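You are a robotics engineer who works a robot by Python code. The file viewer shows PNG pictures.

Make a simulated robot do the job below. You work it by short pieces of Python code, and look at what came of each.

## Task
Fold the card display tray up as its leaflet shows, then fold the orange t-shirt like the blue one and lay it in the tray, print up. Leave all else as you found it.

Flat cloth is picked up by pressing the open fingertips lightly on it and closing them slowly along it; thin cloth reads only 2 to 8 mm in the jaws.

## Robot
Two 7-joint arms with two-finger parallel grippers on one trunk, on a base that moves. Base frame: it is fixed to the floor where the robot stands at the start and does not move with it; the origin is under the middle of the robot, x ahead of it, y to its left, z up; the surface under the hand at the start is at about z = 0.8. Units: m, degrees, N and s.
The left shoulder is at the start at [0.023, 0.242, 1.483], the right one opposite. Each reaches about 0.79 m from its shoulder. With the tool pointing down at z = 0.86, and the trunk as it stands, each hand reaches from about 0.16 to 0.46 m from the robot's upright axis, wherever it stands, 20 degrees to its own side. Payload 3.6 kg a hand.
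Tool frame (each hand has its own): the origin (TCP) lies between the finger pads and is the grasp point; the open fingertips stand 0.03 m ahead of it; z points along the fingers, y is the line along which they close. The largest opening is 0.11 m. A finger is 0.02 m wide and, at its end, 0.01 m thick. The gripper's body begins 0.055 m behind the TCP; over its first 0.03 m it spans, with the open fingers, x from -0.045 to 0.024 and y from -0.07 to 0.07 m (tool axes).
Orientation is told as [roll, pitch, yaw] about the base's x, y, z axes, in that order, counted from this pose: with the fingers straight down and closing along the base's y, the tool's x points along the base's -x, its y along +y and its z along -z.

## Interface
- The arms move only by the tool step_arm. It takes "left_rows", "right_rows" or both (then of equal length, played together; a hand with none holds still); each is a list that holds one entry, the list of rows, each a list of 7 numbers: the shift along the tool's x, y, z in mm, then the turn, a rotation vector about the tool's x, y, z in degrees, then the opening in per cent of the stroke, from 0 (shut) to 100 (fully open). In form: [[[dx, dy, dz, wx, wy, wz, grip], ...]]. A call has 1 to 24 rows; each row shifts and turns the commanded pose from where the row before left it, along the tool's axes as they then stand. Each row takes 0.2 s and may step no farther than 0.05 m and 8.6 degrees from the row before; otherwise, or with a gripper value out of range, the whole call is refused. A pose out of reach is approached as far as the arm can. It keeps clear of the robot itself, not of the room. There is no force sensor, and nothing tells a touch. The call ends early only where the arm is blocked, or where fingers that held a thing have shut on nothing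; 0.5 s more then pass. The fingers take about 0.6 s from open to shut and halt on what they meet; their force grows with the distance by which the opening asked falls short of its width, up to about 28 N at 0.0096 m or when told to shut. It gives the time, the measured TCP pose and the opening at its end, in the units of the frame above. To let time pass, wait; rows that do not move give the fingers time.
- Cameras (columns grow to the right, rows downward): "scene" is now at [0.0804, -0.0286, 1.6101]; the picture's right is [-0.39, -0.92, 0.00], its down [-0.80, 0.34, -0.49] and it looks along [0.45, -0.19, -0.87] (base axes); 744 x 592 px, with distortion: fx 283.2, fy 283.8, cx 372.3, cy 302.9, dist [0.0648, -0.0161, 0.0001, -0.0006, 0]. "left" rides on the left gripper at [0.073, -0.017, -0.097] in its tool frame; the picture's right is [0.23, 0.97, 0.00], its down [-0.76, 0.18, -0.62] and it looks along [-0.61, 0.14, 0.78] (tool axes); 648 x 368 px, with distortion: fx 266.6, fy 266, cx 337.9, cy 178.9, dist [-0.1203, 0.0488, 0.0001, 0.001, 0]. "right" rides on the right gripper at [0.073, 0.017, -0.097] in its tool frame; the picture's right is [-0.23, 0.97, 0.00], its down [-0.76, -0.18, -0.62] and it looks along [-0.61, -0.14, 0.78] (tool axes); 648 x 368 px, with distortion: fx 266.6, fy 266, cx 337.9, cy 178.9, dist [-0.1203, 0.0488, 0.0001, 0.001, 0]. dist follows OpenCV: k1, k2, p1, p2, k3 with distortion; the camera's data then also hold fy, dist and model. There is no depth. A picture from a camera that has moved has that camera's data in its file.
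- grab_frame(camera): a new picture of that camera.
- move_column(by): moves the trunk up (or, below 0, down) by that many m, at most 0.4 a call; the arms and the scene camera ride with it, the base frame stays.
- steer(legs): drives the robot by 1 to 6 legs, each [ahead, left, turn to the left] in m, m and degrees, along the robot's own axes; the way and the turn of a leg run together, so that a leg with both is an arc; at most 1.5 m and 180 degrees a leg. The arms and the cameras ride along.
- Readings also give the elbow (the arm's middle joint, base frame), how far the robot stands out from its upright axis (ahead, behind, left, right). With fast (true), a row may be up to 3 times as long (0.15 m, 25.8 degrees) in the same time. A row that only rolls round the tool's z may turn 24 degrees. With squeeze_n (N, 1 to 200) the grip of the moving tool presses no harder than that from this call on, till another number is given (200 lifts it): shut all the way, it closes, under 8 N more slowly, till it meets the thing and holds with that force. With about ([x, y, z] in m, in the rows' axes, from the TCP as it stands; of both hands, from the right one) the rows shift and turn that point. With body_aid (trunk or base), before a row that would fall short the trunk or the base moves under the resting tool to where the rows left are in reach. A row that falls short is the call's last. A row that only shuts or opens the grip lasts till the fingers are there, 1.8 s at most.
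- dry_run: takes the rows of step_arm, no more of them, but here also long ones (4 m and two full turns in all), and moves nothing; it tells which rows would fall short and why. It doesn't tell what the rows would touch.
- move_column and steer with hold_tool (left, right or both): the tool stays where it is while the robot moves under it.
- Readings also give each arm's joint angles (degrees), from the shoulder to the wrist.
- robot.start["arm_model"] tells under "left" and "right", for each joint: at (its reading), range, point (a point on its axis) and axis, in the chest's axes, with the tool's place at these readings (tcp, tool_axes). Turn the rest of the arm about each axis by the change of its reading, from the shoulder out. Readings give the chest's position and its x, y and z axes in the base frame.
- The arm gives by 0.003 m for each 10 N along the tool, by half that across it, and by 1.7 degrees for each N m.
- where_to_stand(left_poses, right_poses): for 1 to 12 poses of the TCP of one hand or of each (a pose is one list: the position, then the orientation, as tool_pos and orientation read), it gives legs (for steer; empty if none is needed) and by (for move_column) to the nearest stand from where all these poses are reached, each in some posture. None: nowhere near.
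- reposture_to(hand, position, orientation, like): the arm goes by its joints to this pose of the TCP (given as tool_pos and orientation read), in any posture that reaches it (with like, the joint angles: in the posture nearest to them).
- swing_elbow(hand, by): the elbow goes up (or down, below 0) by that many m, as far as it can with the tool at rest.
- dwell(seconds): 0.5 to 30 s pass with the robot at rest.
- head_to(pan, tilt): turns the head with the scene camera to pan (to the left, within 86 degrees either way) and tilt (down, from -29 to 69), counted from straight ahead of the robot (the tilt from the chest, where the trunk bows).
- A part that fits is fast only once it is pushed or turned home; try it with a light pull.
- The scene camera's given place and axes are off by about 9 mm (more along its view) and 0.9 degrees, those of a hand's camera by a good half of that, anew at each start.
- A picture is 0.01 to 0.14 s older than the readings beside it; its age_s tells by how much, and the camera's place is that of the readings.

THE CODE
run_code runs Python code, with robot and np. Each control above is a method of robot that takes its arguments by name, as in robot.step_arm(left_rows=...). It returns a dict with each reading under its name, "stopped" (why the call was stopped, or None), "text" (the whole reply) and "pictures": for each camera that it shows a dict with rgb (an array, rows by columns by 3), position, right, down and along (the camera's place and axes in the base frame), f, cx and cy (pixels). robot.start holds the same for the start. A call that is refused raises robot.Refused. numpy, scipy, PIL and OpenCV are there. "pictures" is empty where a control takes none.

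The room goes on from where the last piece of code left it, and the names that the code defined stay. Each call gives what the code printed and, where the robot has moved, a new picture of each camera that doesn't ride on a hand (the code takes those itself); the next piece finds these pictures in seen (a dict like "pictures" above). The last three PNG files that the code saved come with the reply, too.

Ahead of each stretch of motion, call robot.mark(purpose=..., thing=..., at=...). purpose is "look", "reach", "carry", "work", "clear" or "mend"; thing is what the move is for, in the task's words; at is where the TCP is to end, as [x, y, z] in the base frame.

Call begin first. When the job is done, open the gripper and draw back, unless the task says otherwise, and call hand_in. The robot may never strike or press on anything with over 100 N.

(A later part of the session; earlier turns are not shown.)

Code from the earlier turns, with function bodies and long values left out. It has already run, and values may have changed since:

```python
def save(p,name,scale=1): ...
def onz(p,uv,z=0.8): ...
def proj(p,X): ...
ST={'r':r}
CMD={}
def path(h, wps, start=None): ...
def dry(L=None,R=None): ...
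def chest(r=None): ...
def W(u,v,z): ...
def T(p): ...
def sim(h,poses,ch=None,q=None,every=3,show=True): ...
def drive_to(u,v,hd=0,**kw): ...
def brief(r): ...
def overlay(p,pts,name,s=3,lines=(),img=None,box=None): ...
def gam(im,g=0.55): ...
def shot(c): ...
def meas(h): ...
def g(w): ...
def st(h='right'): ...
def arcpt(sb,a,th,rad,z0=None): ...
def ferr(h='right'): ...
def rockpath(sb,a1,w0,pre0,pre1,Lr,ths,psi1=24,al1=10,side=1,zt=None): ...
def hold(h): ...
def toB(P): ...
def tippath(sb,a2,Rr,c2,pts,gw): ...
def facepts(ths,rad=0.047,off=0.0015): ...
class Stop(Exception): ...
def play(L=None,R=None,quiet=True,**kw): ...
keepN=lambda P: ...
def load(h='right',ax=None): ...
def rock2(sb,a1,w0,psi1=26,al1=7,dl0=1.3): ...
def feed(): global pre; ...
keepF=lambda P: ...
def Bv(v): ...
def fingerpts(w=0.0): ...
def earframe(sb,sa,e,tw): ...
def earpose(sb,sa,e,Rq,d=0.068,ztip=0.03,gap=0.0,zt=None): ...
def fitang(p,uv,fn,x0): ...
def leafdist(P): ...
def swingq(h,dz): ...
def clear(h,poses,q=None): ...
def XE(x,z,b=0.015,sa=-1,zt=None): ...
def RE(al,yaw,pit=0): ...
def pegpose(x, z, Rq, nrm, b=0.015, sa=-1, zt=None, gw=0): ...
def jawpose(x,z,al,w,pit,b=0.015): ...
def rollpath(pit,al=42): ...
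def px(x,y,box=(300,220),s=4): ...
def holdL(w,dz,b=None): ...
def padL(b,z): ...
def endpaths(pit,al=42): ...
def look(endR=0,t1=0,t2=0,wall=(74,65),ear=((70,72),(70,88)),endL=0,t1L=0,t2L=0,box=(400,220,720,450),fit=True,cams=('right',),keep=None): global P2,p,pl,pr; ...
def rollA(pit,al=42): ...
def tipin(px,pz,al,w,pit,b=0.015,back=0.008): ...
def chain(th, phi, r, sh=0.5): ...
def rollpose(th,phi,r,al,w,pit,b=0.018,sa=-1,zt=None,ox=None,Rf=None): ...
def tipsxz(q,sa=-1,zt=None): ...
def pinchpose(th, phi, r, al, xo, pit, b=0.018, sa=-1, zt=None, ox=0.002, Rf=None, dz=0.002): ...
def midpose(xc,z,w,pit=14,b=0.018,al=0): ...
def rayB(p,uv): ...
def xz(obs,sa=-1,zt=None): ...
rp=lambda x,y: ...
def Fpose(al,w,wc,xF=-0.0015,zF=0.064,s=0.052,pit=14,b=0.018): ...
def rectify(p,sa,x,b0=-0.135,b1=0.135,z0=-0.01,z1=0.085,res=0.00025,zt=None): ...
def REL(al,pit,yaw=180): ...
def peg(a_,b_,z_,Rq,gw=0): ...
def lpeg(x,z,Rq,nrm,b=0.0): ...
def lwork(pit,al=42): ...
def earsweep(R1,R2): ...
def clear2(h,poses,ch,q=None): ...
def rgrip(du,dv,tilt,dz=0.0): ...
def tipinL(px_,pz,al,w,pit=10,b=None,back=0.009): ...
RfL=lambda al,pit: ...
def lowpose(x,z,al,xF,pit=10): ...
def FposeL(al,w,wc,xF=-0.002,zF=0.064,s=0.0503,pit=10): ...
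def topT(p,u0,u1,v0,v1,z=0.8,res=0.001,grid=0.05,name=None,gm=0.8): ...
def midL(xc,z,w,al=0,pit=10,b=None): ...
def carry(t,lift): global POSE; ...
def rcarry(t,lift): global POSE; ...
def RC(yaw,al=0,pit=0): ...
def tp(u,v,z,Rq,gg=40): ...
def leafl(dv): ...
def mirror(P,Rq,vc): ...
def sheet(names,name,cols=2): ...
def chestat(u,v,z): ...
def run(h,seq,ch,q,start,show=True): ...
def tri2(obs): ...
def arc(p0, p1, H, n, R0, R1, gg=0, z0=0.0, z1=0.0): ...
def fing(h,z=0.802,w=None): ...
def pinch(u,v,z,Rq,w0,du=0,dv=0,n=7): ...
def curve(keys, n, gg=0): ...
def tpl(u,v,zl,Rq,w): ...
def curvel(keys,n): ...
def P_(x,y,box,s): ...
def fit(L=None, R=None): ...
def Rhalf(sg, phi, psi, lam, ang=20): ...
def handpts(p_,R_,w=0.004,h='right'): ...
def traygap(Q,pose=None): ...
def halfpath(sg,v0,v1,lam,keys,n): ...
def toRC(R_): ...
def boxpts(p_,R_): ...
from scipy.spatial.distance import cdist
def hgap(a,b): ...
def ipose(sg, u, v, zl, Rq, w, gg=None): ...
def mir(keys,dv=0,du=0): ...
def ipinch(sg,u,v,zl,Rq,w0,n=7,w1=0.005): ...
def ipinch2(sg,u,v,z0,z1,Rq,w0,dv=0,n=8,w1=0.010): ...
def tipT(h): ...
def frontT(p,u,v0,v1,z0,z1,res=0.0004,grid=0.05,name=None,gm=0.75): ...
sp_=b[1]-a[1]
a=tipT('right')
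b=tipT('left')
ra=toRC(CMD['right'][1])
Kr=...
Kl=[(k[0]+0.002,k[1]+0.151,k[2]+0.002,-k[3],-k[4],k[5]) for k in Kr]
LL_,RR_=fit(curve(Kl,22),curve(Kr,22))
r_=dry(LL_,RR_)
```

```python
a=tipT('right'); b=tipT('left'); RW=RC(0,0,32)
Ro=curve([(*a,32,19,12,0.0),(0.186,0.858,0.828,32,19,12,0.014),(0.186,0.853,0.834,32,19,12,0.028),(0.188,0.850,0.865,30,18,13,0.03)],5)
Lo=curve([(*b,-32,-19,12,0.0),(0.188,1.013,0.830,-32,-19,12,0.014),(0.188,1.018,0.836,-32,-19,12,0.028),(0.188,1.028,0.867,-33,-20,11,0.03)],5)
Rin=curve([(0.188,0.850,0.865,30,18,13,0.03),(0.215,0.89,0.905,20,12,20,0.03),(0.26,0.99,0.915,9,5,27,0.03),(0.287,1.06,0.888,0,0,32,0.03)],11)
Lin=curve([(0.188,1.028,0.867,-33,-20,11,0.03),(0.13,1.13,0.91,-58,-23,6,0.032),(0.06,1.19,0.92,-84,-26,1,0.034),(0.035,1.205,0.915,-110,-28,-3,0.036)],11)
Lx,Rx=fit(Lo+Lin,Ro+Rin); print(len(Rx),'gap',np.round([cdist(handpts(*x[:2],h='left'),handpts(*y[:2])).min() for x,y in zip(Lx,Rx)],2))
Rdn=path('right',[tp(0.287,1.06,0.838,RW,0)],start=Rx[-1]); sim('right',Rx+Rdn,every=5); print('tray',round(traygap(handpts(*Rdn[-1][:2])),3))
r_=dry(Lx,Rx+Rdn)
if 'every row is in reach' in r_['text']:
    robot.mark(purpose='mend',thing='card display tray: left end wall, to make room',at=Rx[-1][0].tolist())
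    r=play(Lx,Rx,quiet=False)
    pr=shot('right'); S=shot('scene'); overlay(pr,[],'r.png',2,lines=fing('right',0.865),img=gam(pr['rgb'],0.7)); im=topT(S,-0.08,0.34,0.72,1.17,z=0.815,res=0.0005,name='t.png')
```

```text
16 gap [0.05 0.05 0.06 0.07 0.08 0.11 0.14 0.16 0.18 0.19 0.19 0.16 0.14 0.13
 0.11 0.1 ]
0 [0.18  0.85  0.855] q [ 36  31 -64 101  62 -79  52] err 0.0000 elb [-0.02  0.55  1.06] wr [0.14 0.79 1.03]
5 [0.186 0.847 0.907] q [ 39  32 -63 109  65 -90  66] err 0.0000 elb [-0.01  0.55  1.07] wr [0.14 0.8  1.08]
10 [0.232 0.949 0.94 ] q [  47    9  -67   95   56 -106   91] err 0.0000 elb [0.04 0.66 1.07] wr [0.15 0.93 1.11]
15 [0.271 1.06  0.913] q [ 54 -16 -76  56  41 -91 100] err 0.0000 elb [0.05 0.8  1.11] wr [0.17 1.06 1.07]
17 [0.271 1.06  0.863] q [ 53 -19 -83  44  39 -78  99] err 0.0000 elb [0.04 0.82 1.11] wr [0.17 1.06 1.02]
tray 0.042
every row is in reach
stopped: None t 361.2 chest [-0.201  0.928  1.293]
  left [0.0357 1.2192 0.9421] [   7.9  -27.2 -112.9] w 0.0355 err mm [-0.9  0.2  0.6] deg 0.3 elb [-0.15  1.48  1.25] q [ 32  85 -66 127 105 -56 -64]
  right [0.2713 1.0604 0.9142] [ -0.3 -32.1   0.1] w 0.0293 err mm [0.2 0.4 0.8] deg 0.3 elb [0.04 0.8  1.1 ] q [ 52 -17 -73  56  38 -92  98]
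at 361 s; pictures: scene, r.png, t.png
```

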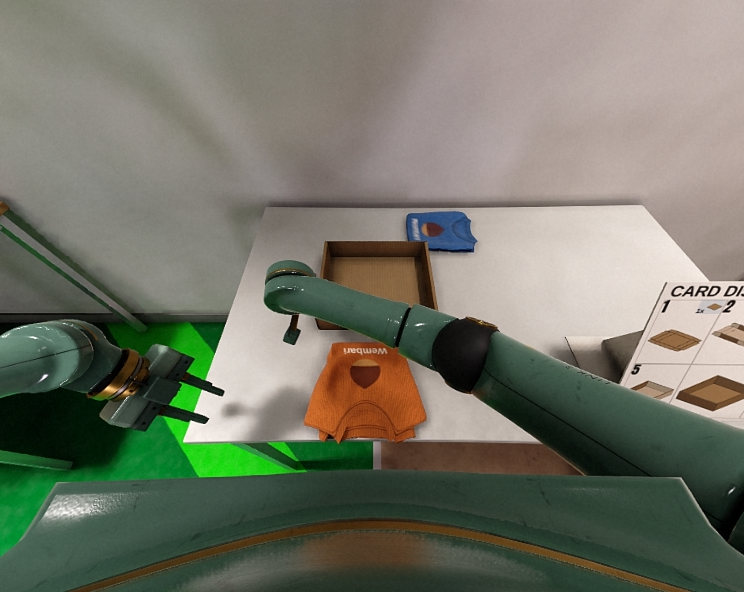

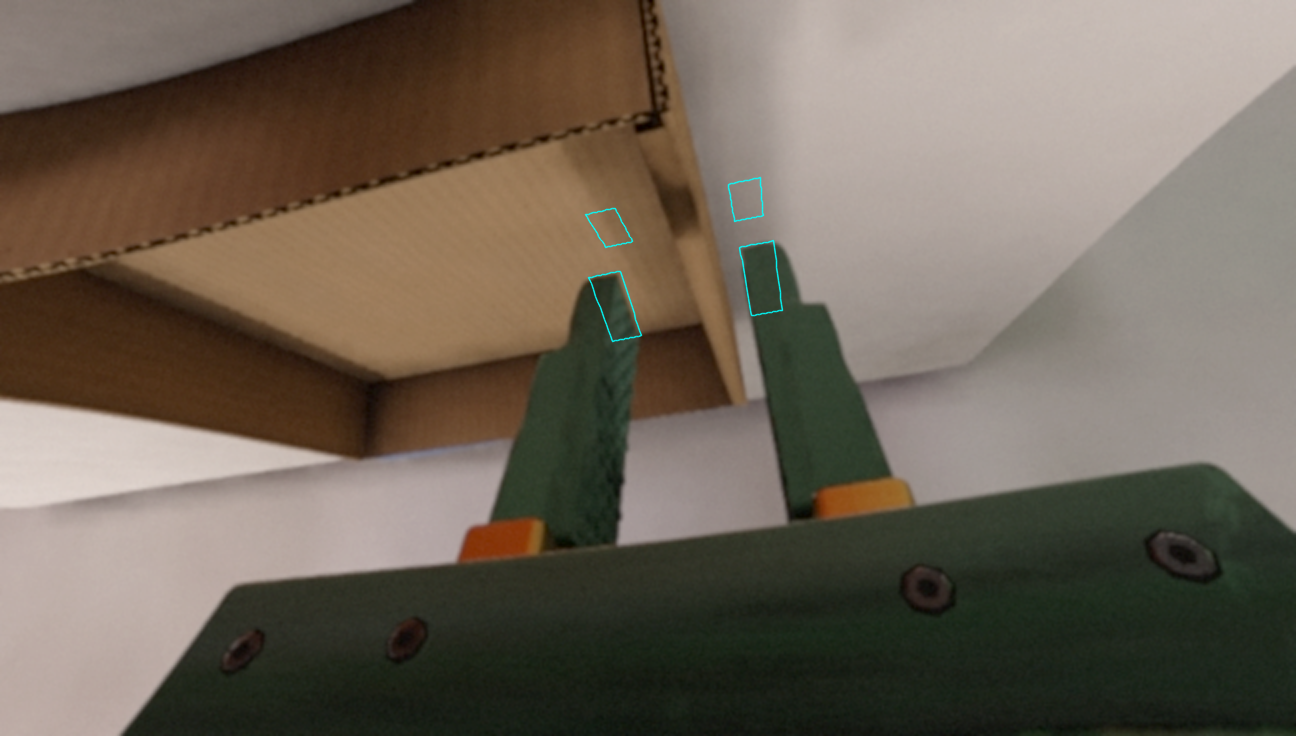

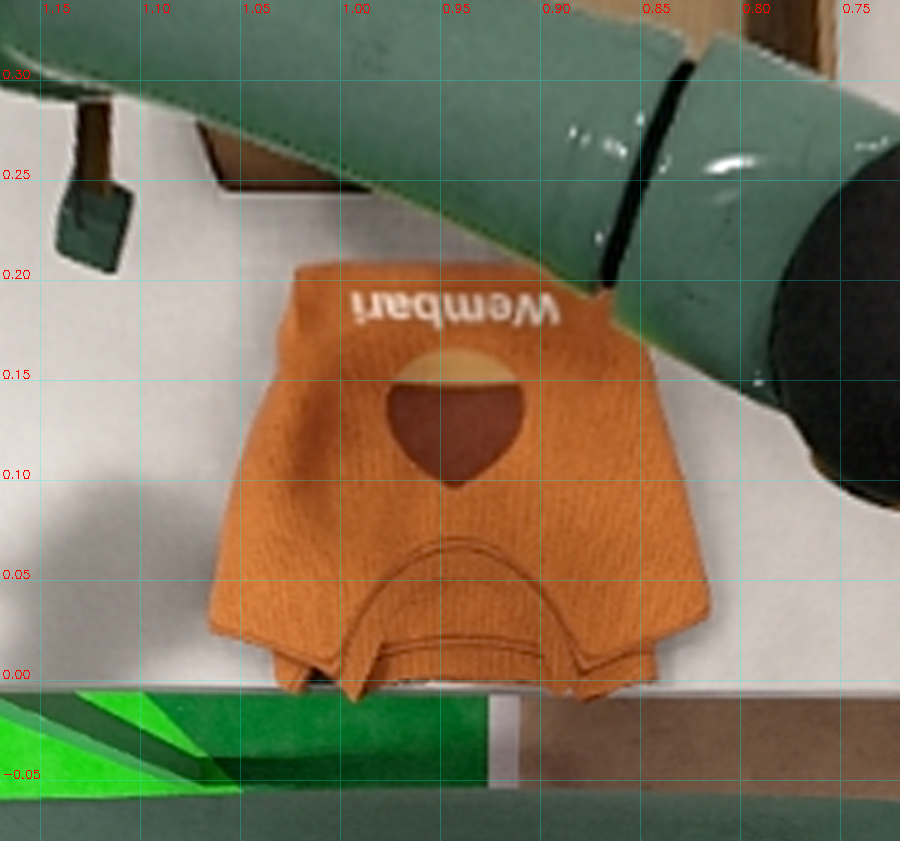

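```python
Rd=path('right',[(*tp(0.289,1.062,0.868,RW,g(0.03)),1),(*tp(0.289,1.062,0.838,RW,g(0.024)),3),(*tp(0.289,1.062,0.838,RW,0),1)])
SL=curve([(0.289,1.062,0.838,0,0,32),(0.287,1.015,0.8395,0,0,32),(0.287,0.92,0.8395,0,0,32),(0.287,0.815,0.8395,0,0,32),(0.287,0.718,0.8395,0,0,32),(0.287,0.67,0.838,0,0,32)],12)
q=clear2('right',Rd+SL,chest()); r_=dry(None,Rd+SL)
if 'every row is in reach' in r_['text']:
    robot.mark(purpose='mend',thing='card display tray: slide aside',at=SL[-1][0].tolist())
    r=play(None,Rd,squeeze_n=14); st('right')
    if 0.007<meas('right')[2]<0.012:
        _,SL=fit(None,SL); r=play(None,SL,quiet=False)
S=shot('scene'); pl=shot('left'); im=topT(S,-0.08,0.76,0.3,1.2,z=0.801,res=0.0009,name='t.png'); overlay(pl,[],'l.png',2,img=gam(pl['rgb'],0.7));
```

```text
leaflet dist 0.170 at elb [-0.01  0.47  1.13] ikerr 0.0000 last q [ 49.  48. -79.  97.  43. -64.  84.]
every row is in reach
w 0.0094 err [0.3 0.2 1.2] tip [np.float64(0.8338), np.float64(0.8339)] rot [-0.2  0.1 -0.1] t 363.7
stopped: None t 367.1 chest [-0.201  0.928  1.292]
  left [0.0364 1.2191 0.9415] [   7.8  -27.2 -112.7] w 0.0355 err mm [-0.2 -0.   0. ] deg 0.2 elb [-0.14  1.48  1.25] q [ 32  84 -66 127 105 -56 -64]
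  right [0.2703 0.6704 0.8635] [  0.1 -32.   -0. ] w 0.0094 err mm [-0.8  0.4  0.1] deg 0.1 elb [-0.03  0.48  1.12] q [ 43  47 -71  97  43 -66  80]
at 367 s; pictures: scene, t.png, l.png
```

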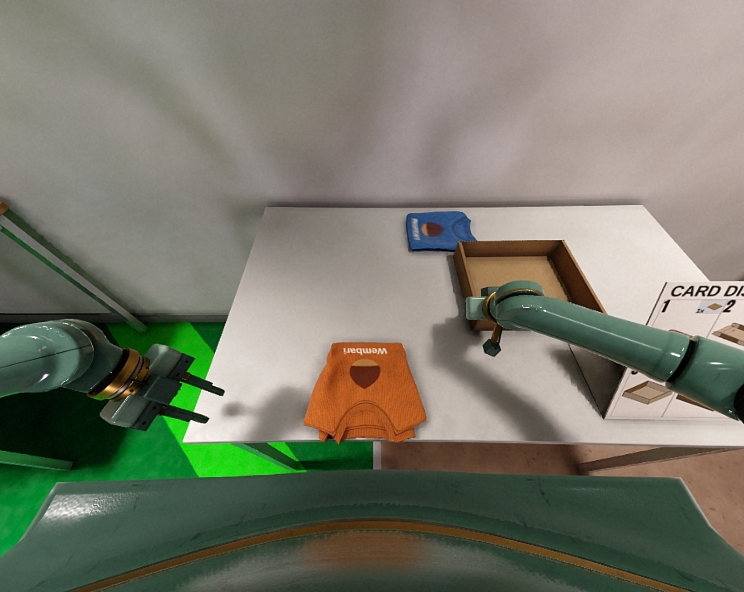

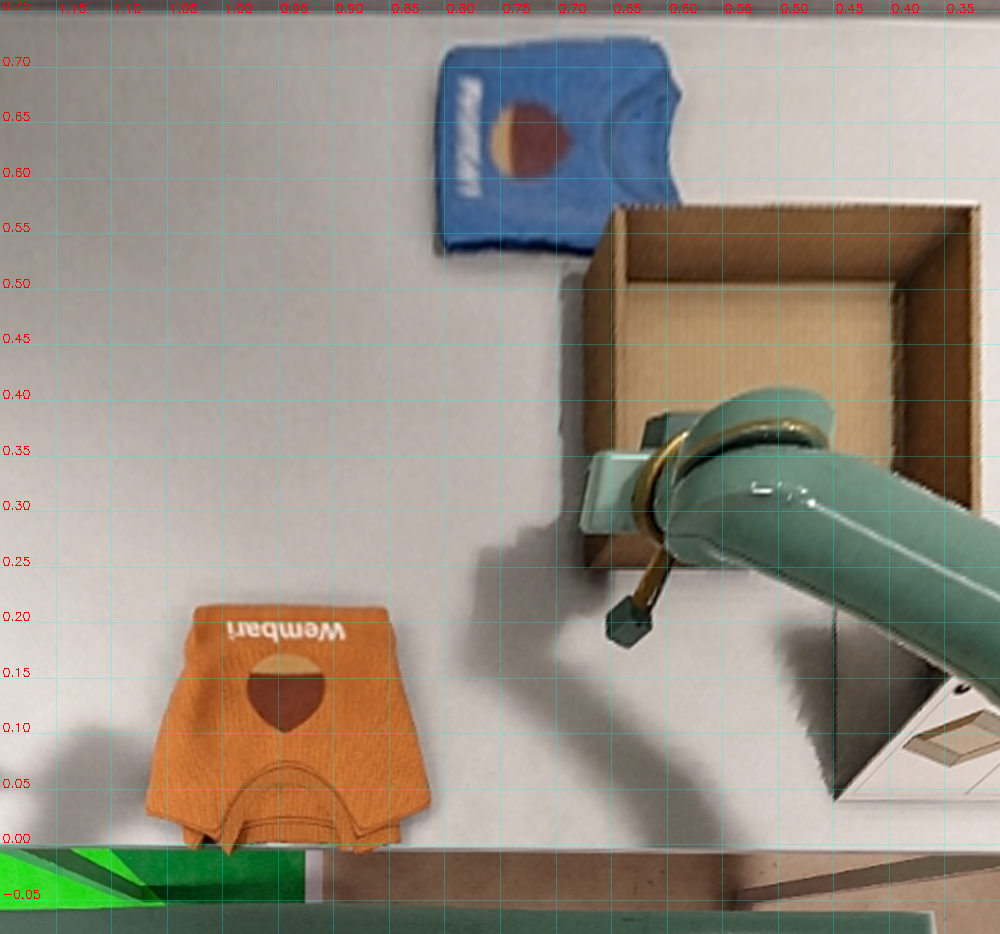

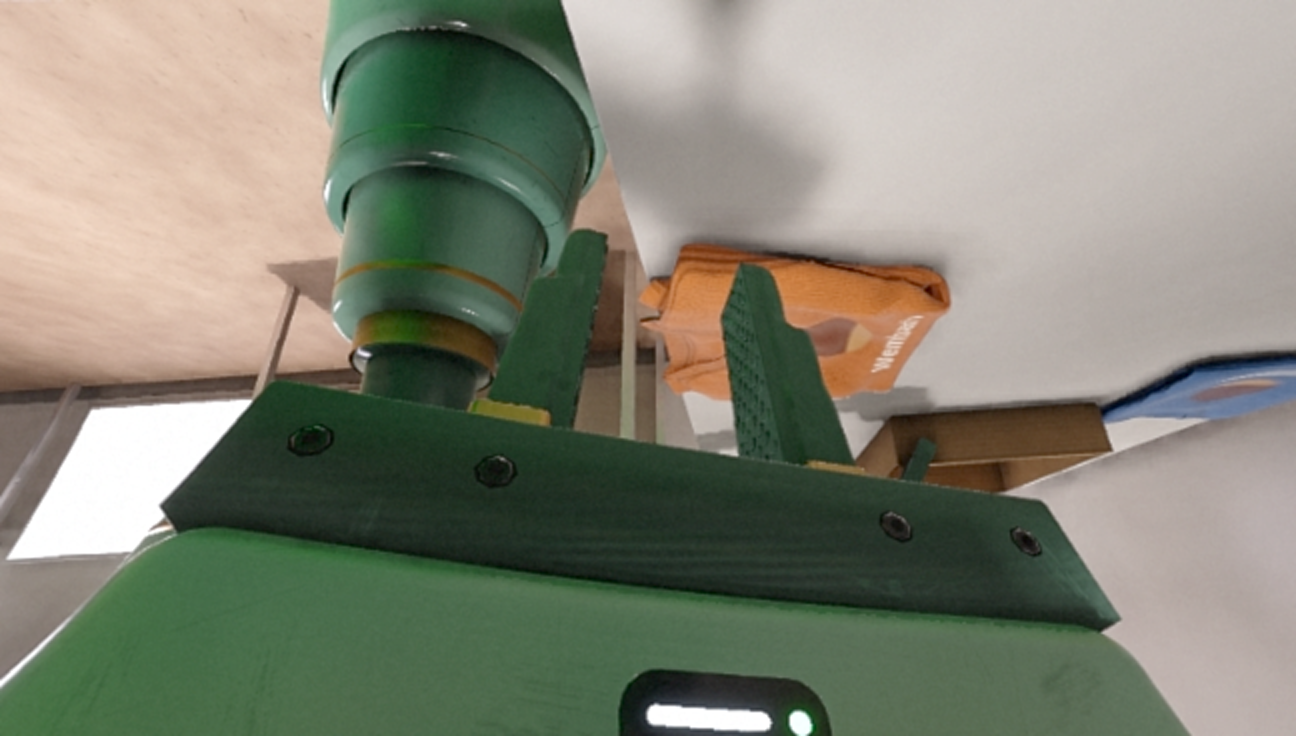

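```python
overlay(pl,[],'l.png',7,img=gam(pl['rgb'],0.65),box=(310,105,485,205)); overlay(S,[],'s.png',9,img=gam(S['rgb'],0.75),box=(295,335,435,450));
for nm,a_,b_ in [('top corner',(304.5,423),(341,132)),('low corner',(304.5,423),(342,123))]:
    X=tri2([(S,a_),(pl,b_)]); print(nm,np.round(T(X),4),np.round(proj(S,X)-a_,1),np.round(proj(pl,X)-b_,1))
print(np.round(T(onz(pl,[[342,123],[380,124],[400,127],[440,132],[465,134]],0.803)),3))
```

```text
top corner [0.0269 1.0633 0.8161] [[ 0. -0.]] [[-0. -0.]]
low corner [0.029  1.0658 0.805 ] [[-0.1  0.2]] [[0.3 0.1]]
[[0.028 1.063 0.803]
 [0.075 1.054 0.803]
 [0.1   1.044 0.803]
 [0.154 1.026 0.803]
 [0.19  1.016 0.803]]
at 367 s; pictures: l.png, s.png
```

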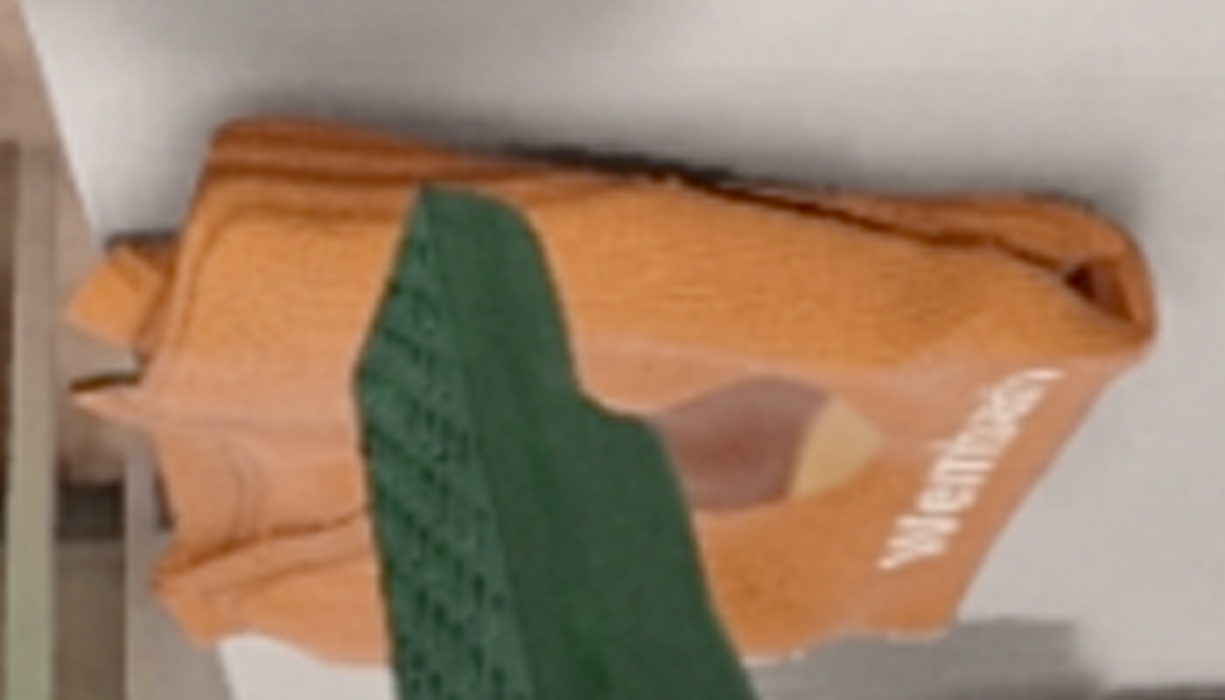

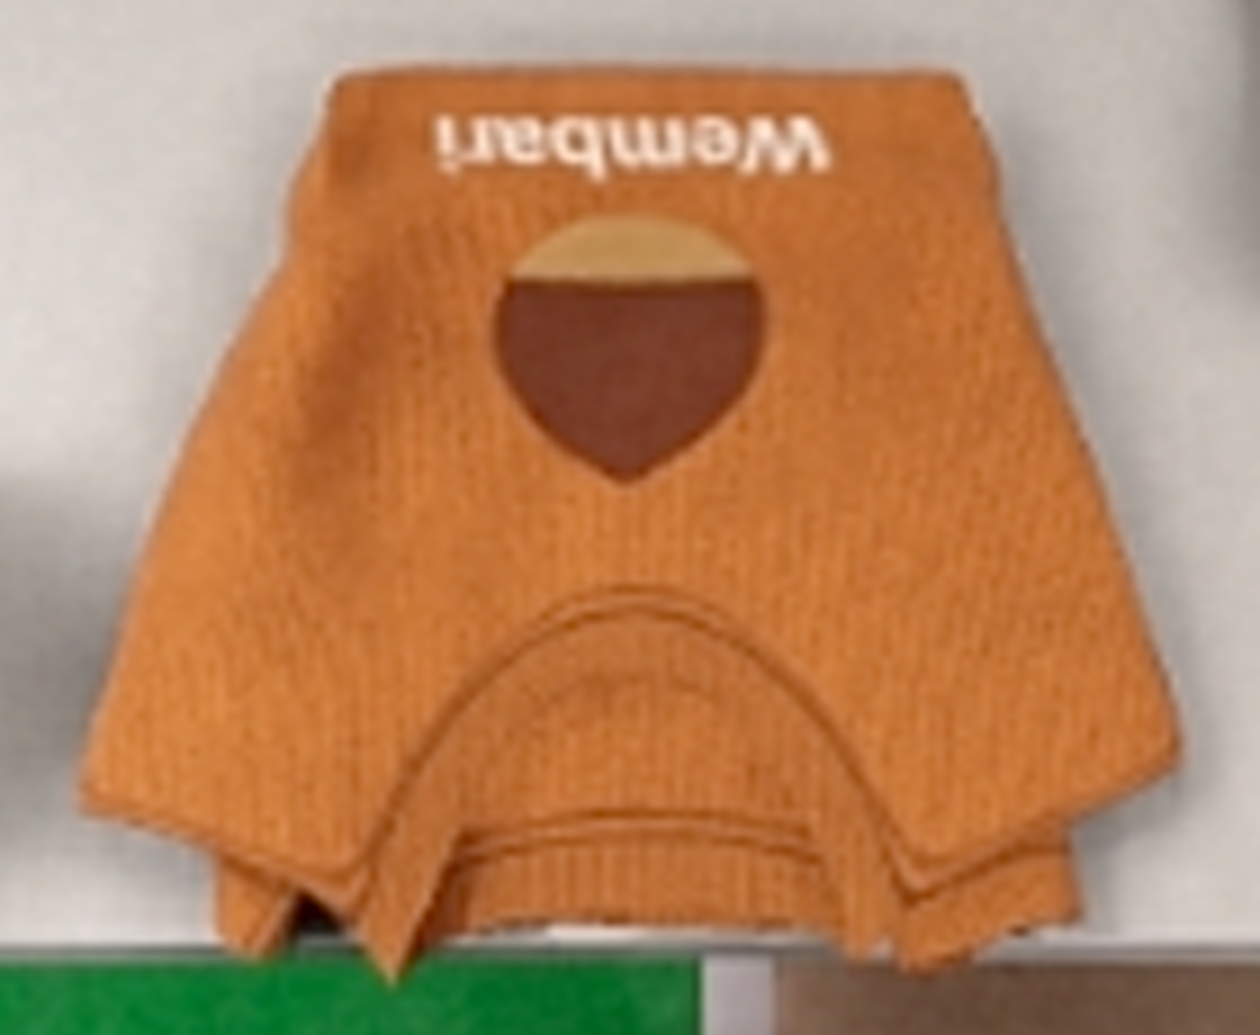

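```python
POSE=[0.381,0.525,0.0]
RUr=RC(178,6,0); RUl=RC(-178,-6,0)
hr=ipose(-1,0.049,0.837,0.836,RUr,0.032); hl=ipose(1,0.043,1.043,0.838,RUl,0.032)
cr_=T(hr[0]+RUr@[0,0,.03]); cl_=T(hl[0]+RUl@[0,0,.03]); print(cr_,cl_)
Rop=[tp(0.287,0.67,0.838,RW,g(0.03))]*2
Rin=path('right',[(*tp(0.277,0.672,0.885,RC(3,0,30),g(0.03)),2)],start=Rop[-1])+curve([(0.277,0.672,0.885,3,0,30,0.03),(0.20,0.72,0.91,60,3,20,0.031),(0.10,0.785,0.895,120,5,9,0.032),(*cr_,178,6,0,0.032)],22)
b=tipT('left'); Lin=hold('left')*12+curve([(*b,-110,-28,-3,0.036),(0.038,1.13,0.895,-145,-17,-1,0.034),(*cl_,-178,-6,0,0.032)],14)
Lx,Rx=fit(Lin,Rop+Rin); print(len(Rx)); sim('right',Rx,every=6); clear2('right',Rx,chest()); print('tray',round(min(traygap(handpts(*x[:2])) for x in Rx),3))
r_=dry(Lx,Rx)
if 'every row is in reach' in r_['text']:
    robot.mark(purpose='mend',thing='orange t-shirt: both shoulder corners, to open the top half',at=Rx[-1][0].tolist())
    r=play(Lx[:2],Rx[:2],squeeze_n=200); r=play(Lx[2:],Rx[2:],quiet=False)
    pl=shot('left'); pr=shot('right'); S=shot('scene')
    overlay(pl,[],'l.png',2,lines=fing('left',0.81),img=gam(pl['rgb'],0.7)); overlay(pr,[],'r.png',2,lines=fing('right',0.808),img=gam(pr['rgb'],0.7));
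```

```text
[0.04844161 0.82109734 0.83436504] [0.04244161 1.05890266 0.83636504]
26
0 [0.271 0.67  0.863] q [ 43  47 -71  97  43 -66  80] err 0.0000 elb [-0.03  0.48  1.12] wr [0.17 0.67 1.02]
6 [0.235 0.689 0.928] q [ 52  52 -75 112  60 -81  62] err 0.0000 elb [-0.02  0.46  1.15] wr [0.15 0.68 1.1 ]
12 [0.169 0.732 0.938] q [ 58  52 -83 122  70 -89  28] err 0.0000 elb [-0.    0.46  1.17] wr [0.11 0.72 1.12]
18 [0.092 0.784 0.923] q [ 59  45 -92 128  74 -95  -7] err 0.0000 elb [0.02 0.49 1.15] wr [0.06 0.77 1.11]
24 [0.052 0.815 0.875] q [ 57  39 -99 122  73 -89 -54] err 0.0000 elb [0.03 0.51 1.13] wr [0.05 0.8  1.06]
25 [0.048 0.818 0.864] q [  56   38 -100  121   73  -87  -63] err 0.0000 elb [0.03 0.52 1.13] wr [0.05 0.8  1.05]
  leaflet dist 0.172 at elb [-0.03  0.48  1.12] ikerr 0.0000 last q [  56.   38. -100.  121.   73.  -87.  -63.]
tray 0.041
every row is in reach
stopped: None t 373.1 chest [-0.2    0.928  1.292]
  left [0.0418 1.0618 0.8664] [   5.9   -0.4 -178. ] w 0.0325 err mm [-0.7 -0.3  0.2] deg 0.2 elb [-0.03  1.36  1.09] q [ 40  42 -81 123  73 -98 -70]
  right [0.0483 0.8187 0.8637] [ -6.   0. 178.] w 0.0303 err mm [-0.2  0.8 -0.5] deg 0.2 elb [0.03 0.52 1.13] q [  58   37 -102  121   72  -86  -62]
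at 373 s; pictures: scene, l.png, r.png
```

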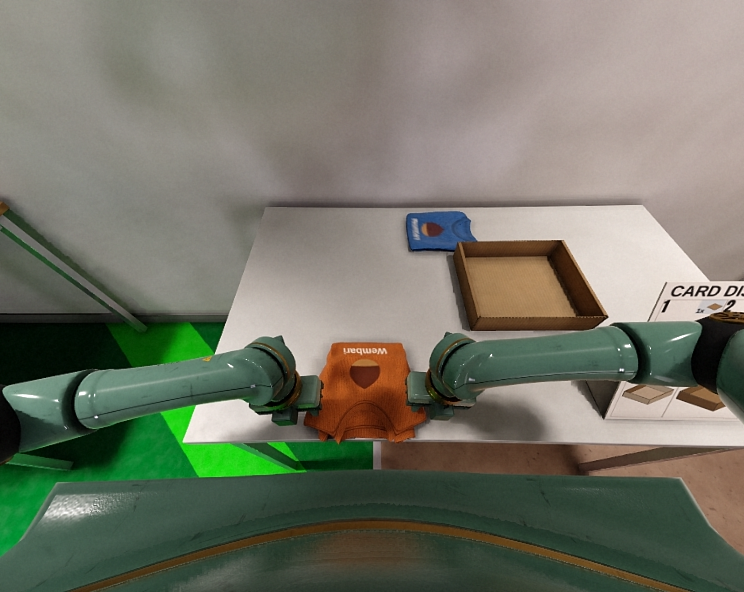

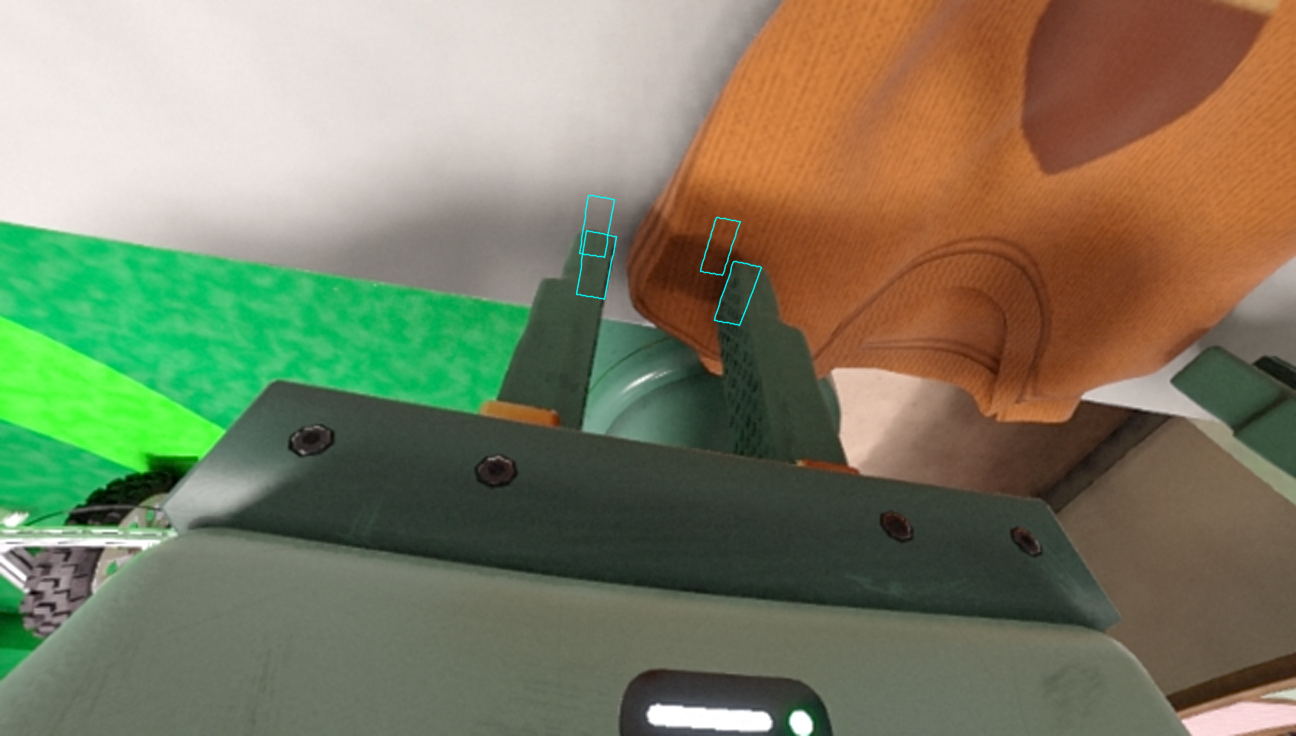

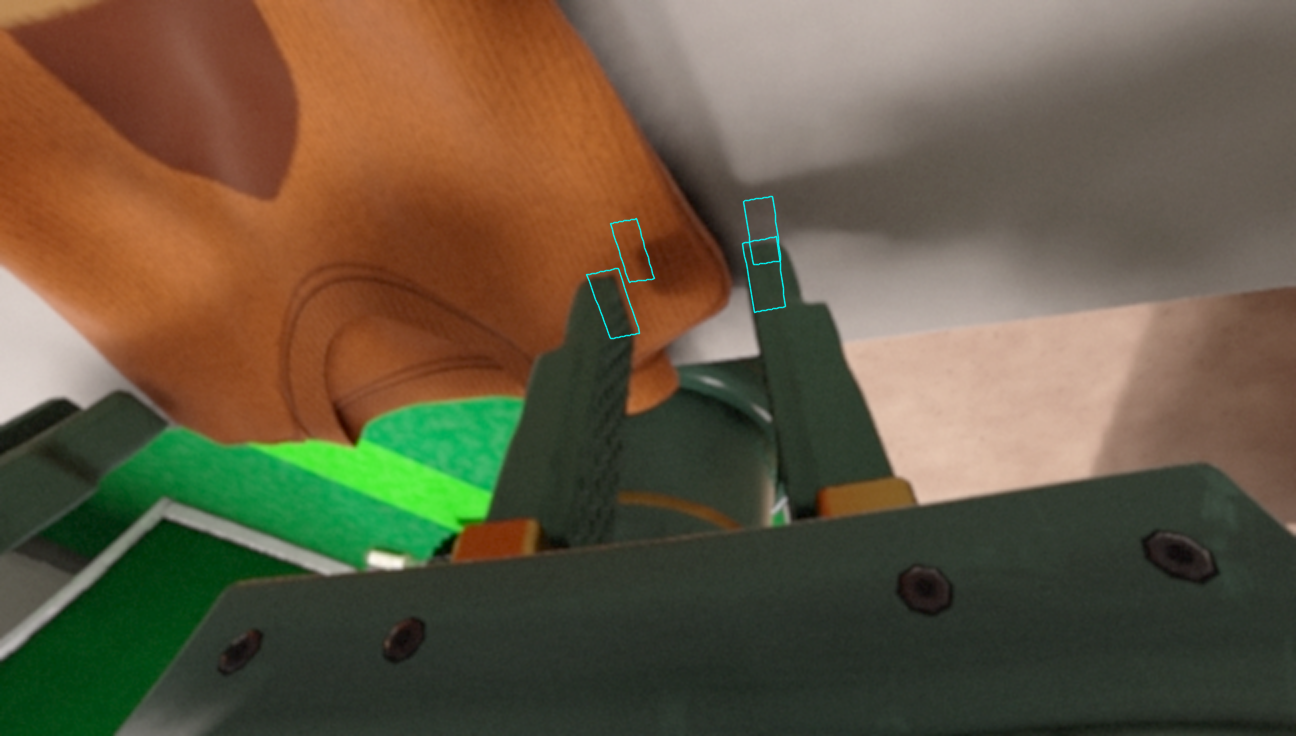

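```python
ps=shot('scene'); pl=shot('left'); pr=shot('right')
topT(ps,-0.08,0.75,0.45,1.3,0.802,0.001,0.05,'a.png')
overlay(pl,[],'b.png',2,fing('left'))
overlay(pr,[],'c.png',2,fing('right'))
brief(ST['r'])
```

```text
(p, u0, u1, v0, v1, z=0.8, res=0.001, grid=0.05, name=None, gm=0.8)
stopped: None t 373.1 chest [-0.2    0.928  1.292]
  left [0.0418 1.0618 0.8664] [   5.9   -0.4 -178. ] w 0.0325 err mm [-0.7 -0.3  0.2] deg 0.2 elb [-0.03  1.36  1.09] q [ 40  42 -81 123  73 -98 -70]
  right [0.0483 0.8187 0.8637] [ -6.   0. 178.] w 0.0303 err mm [-0.2  0.8 -0.5] deg 0.2 elb [0.03 0.52 1.13] q [  58   37 -102  121   72  -86  -62]
at 373 s; pictures: a.png, b.png, c.png
```

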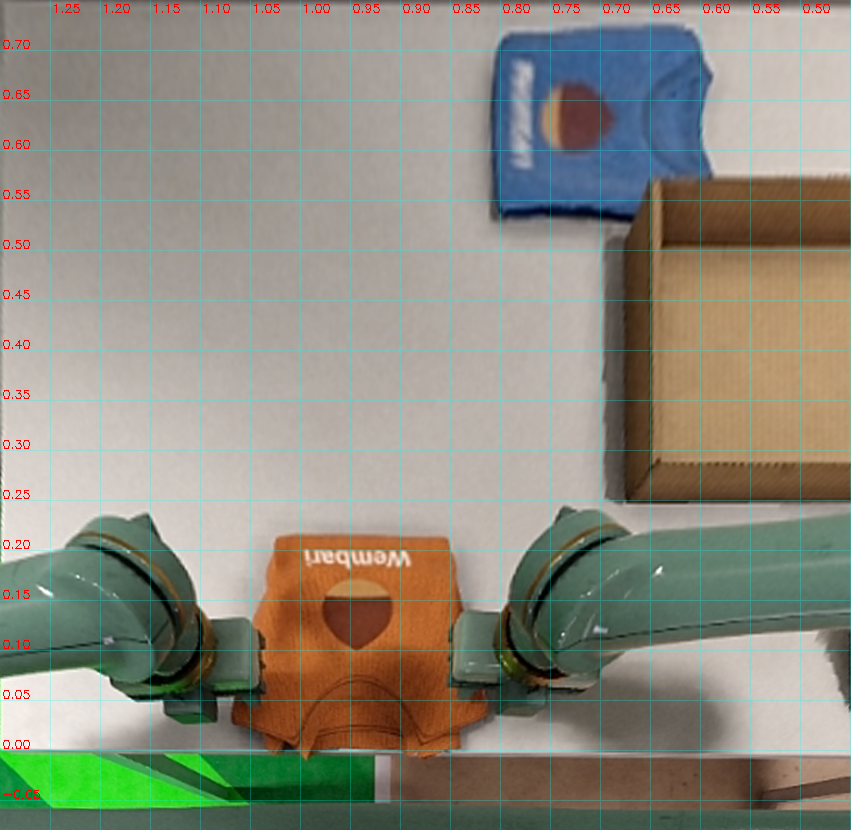

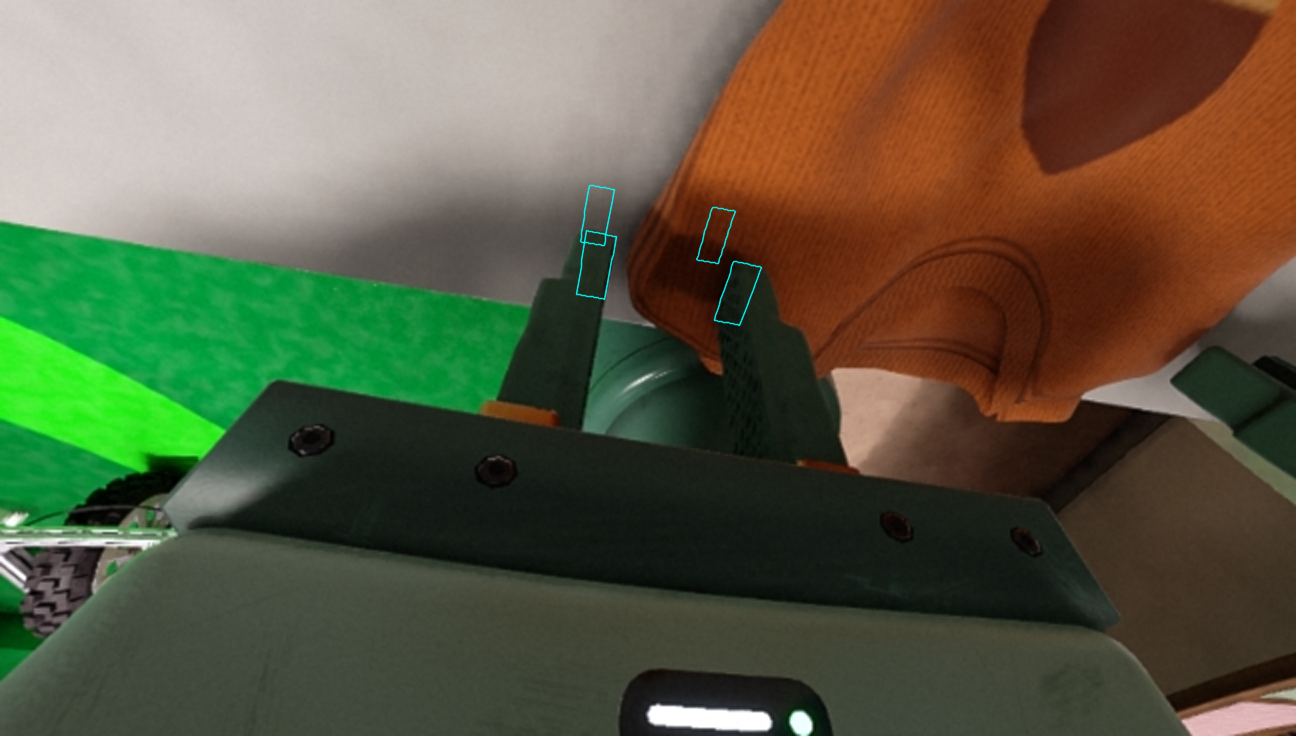

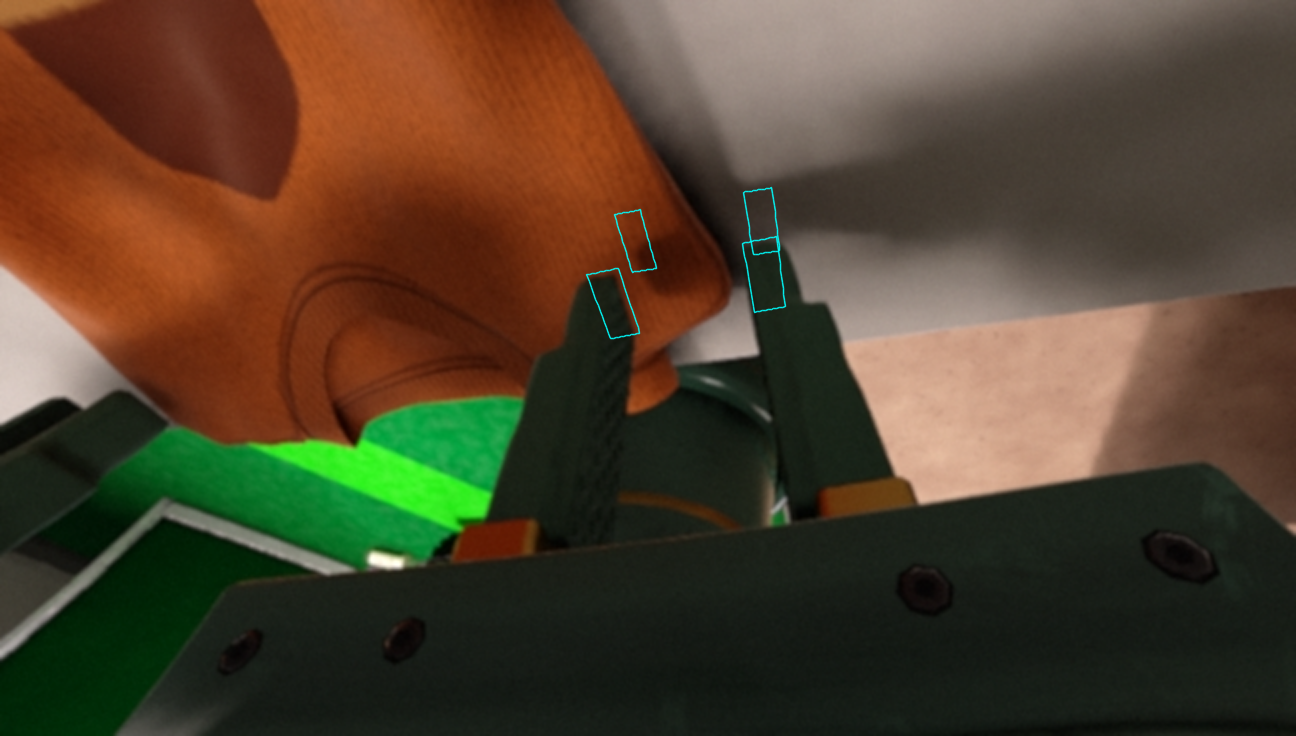

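```python
robot.mark(purpose="reach",thing="orange t-shirt shoulder corners",at=[float(x) for x in ipose(-1,0.049,0.837,0.803,RUr,0.032)[0]])
R_=[ipose(-1,0.049,0.837,z_,RUr,0.032) for z_ in (0.822,0.811,0.805,0.803)]+ipinch(-1,0.049,0.837,0.803,RUr,0.032)
L_=[ipose(1,0.043,1.043,z_,RUl,0.032) for z_ in (0.824,0.813,0.807,0.805)]+ipinch(1,0.043,1.043,0.805,RUl,0.032)
r=play(L_,R_); st('right'); st('left')
pl=shot('left'); pr=shot('right'); ps=shot('scene')
save(pl,'b.png',2); save(pr,'c.png',2); topT(ps,-0.08,0.35,0.7,1.2,0.802,0.0006,0.05,'a.png')
```

```text
w 0.0055 err [-0.3  0.5  0.7] tip [np.float64(0.8024), np.float64(0.8038)] rot [ 0.2 -0.3 -0. ] t 380.8
w 0.004 err [-0.8 -0.7  1.4] tip [np.float64(0.8064), np.float64(0.8052)] rot [-0.2 -0.1 -0.3] t 380.8
at 381 s; pictures: scene, b.png, c.png, a.png
```

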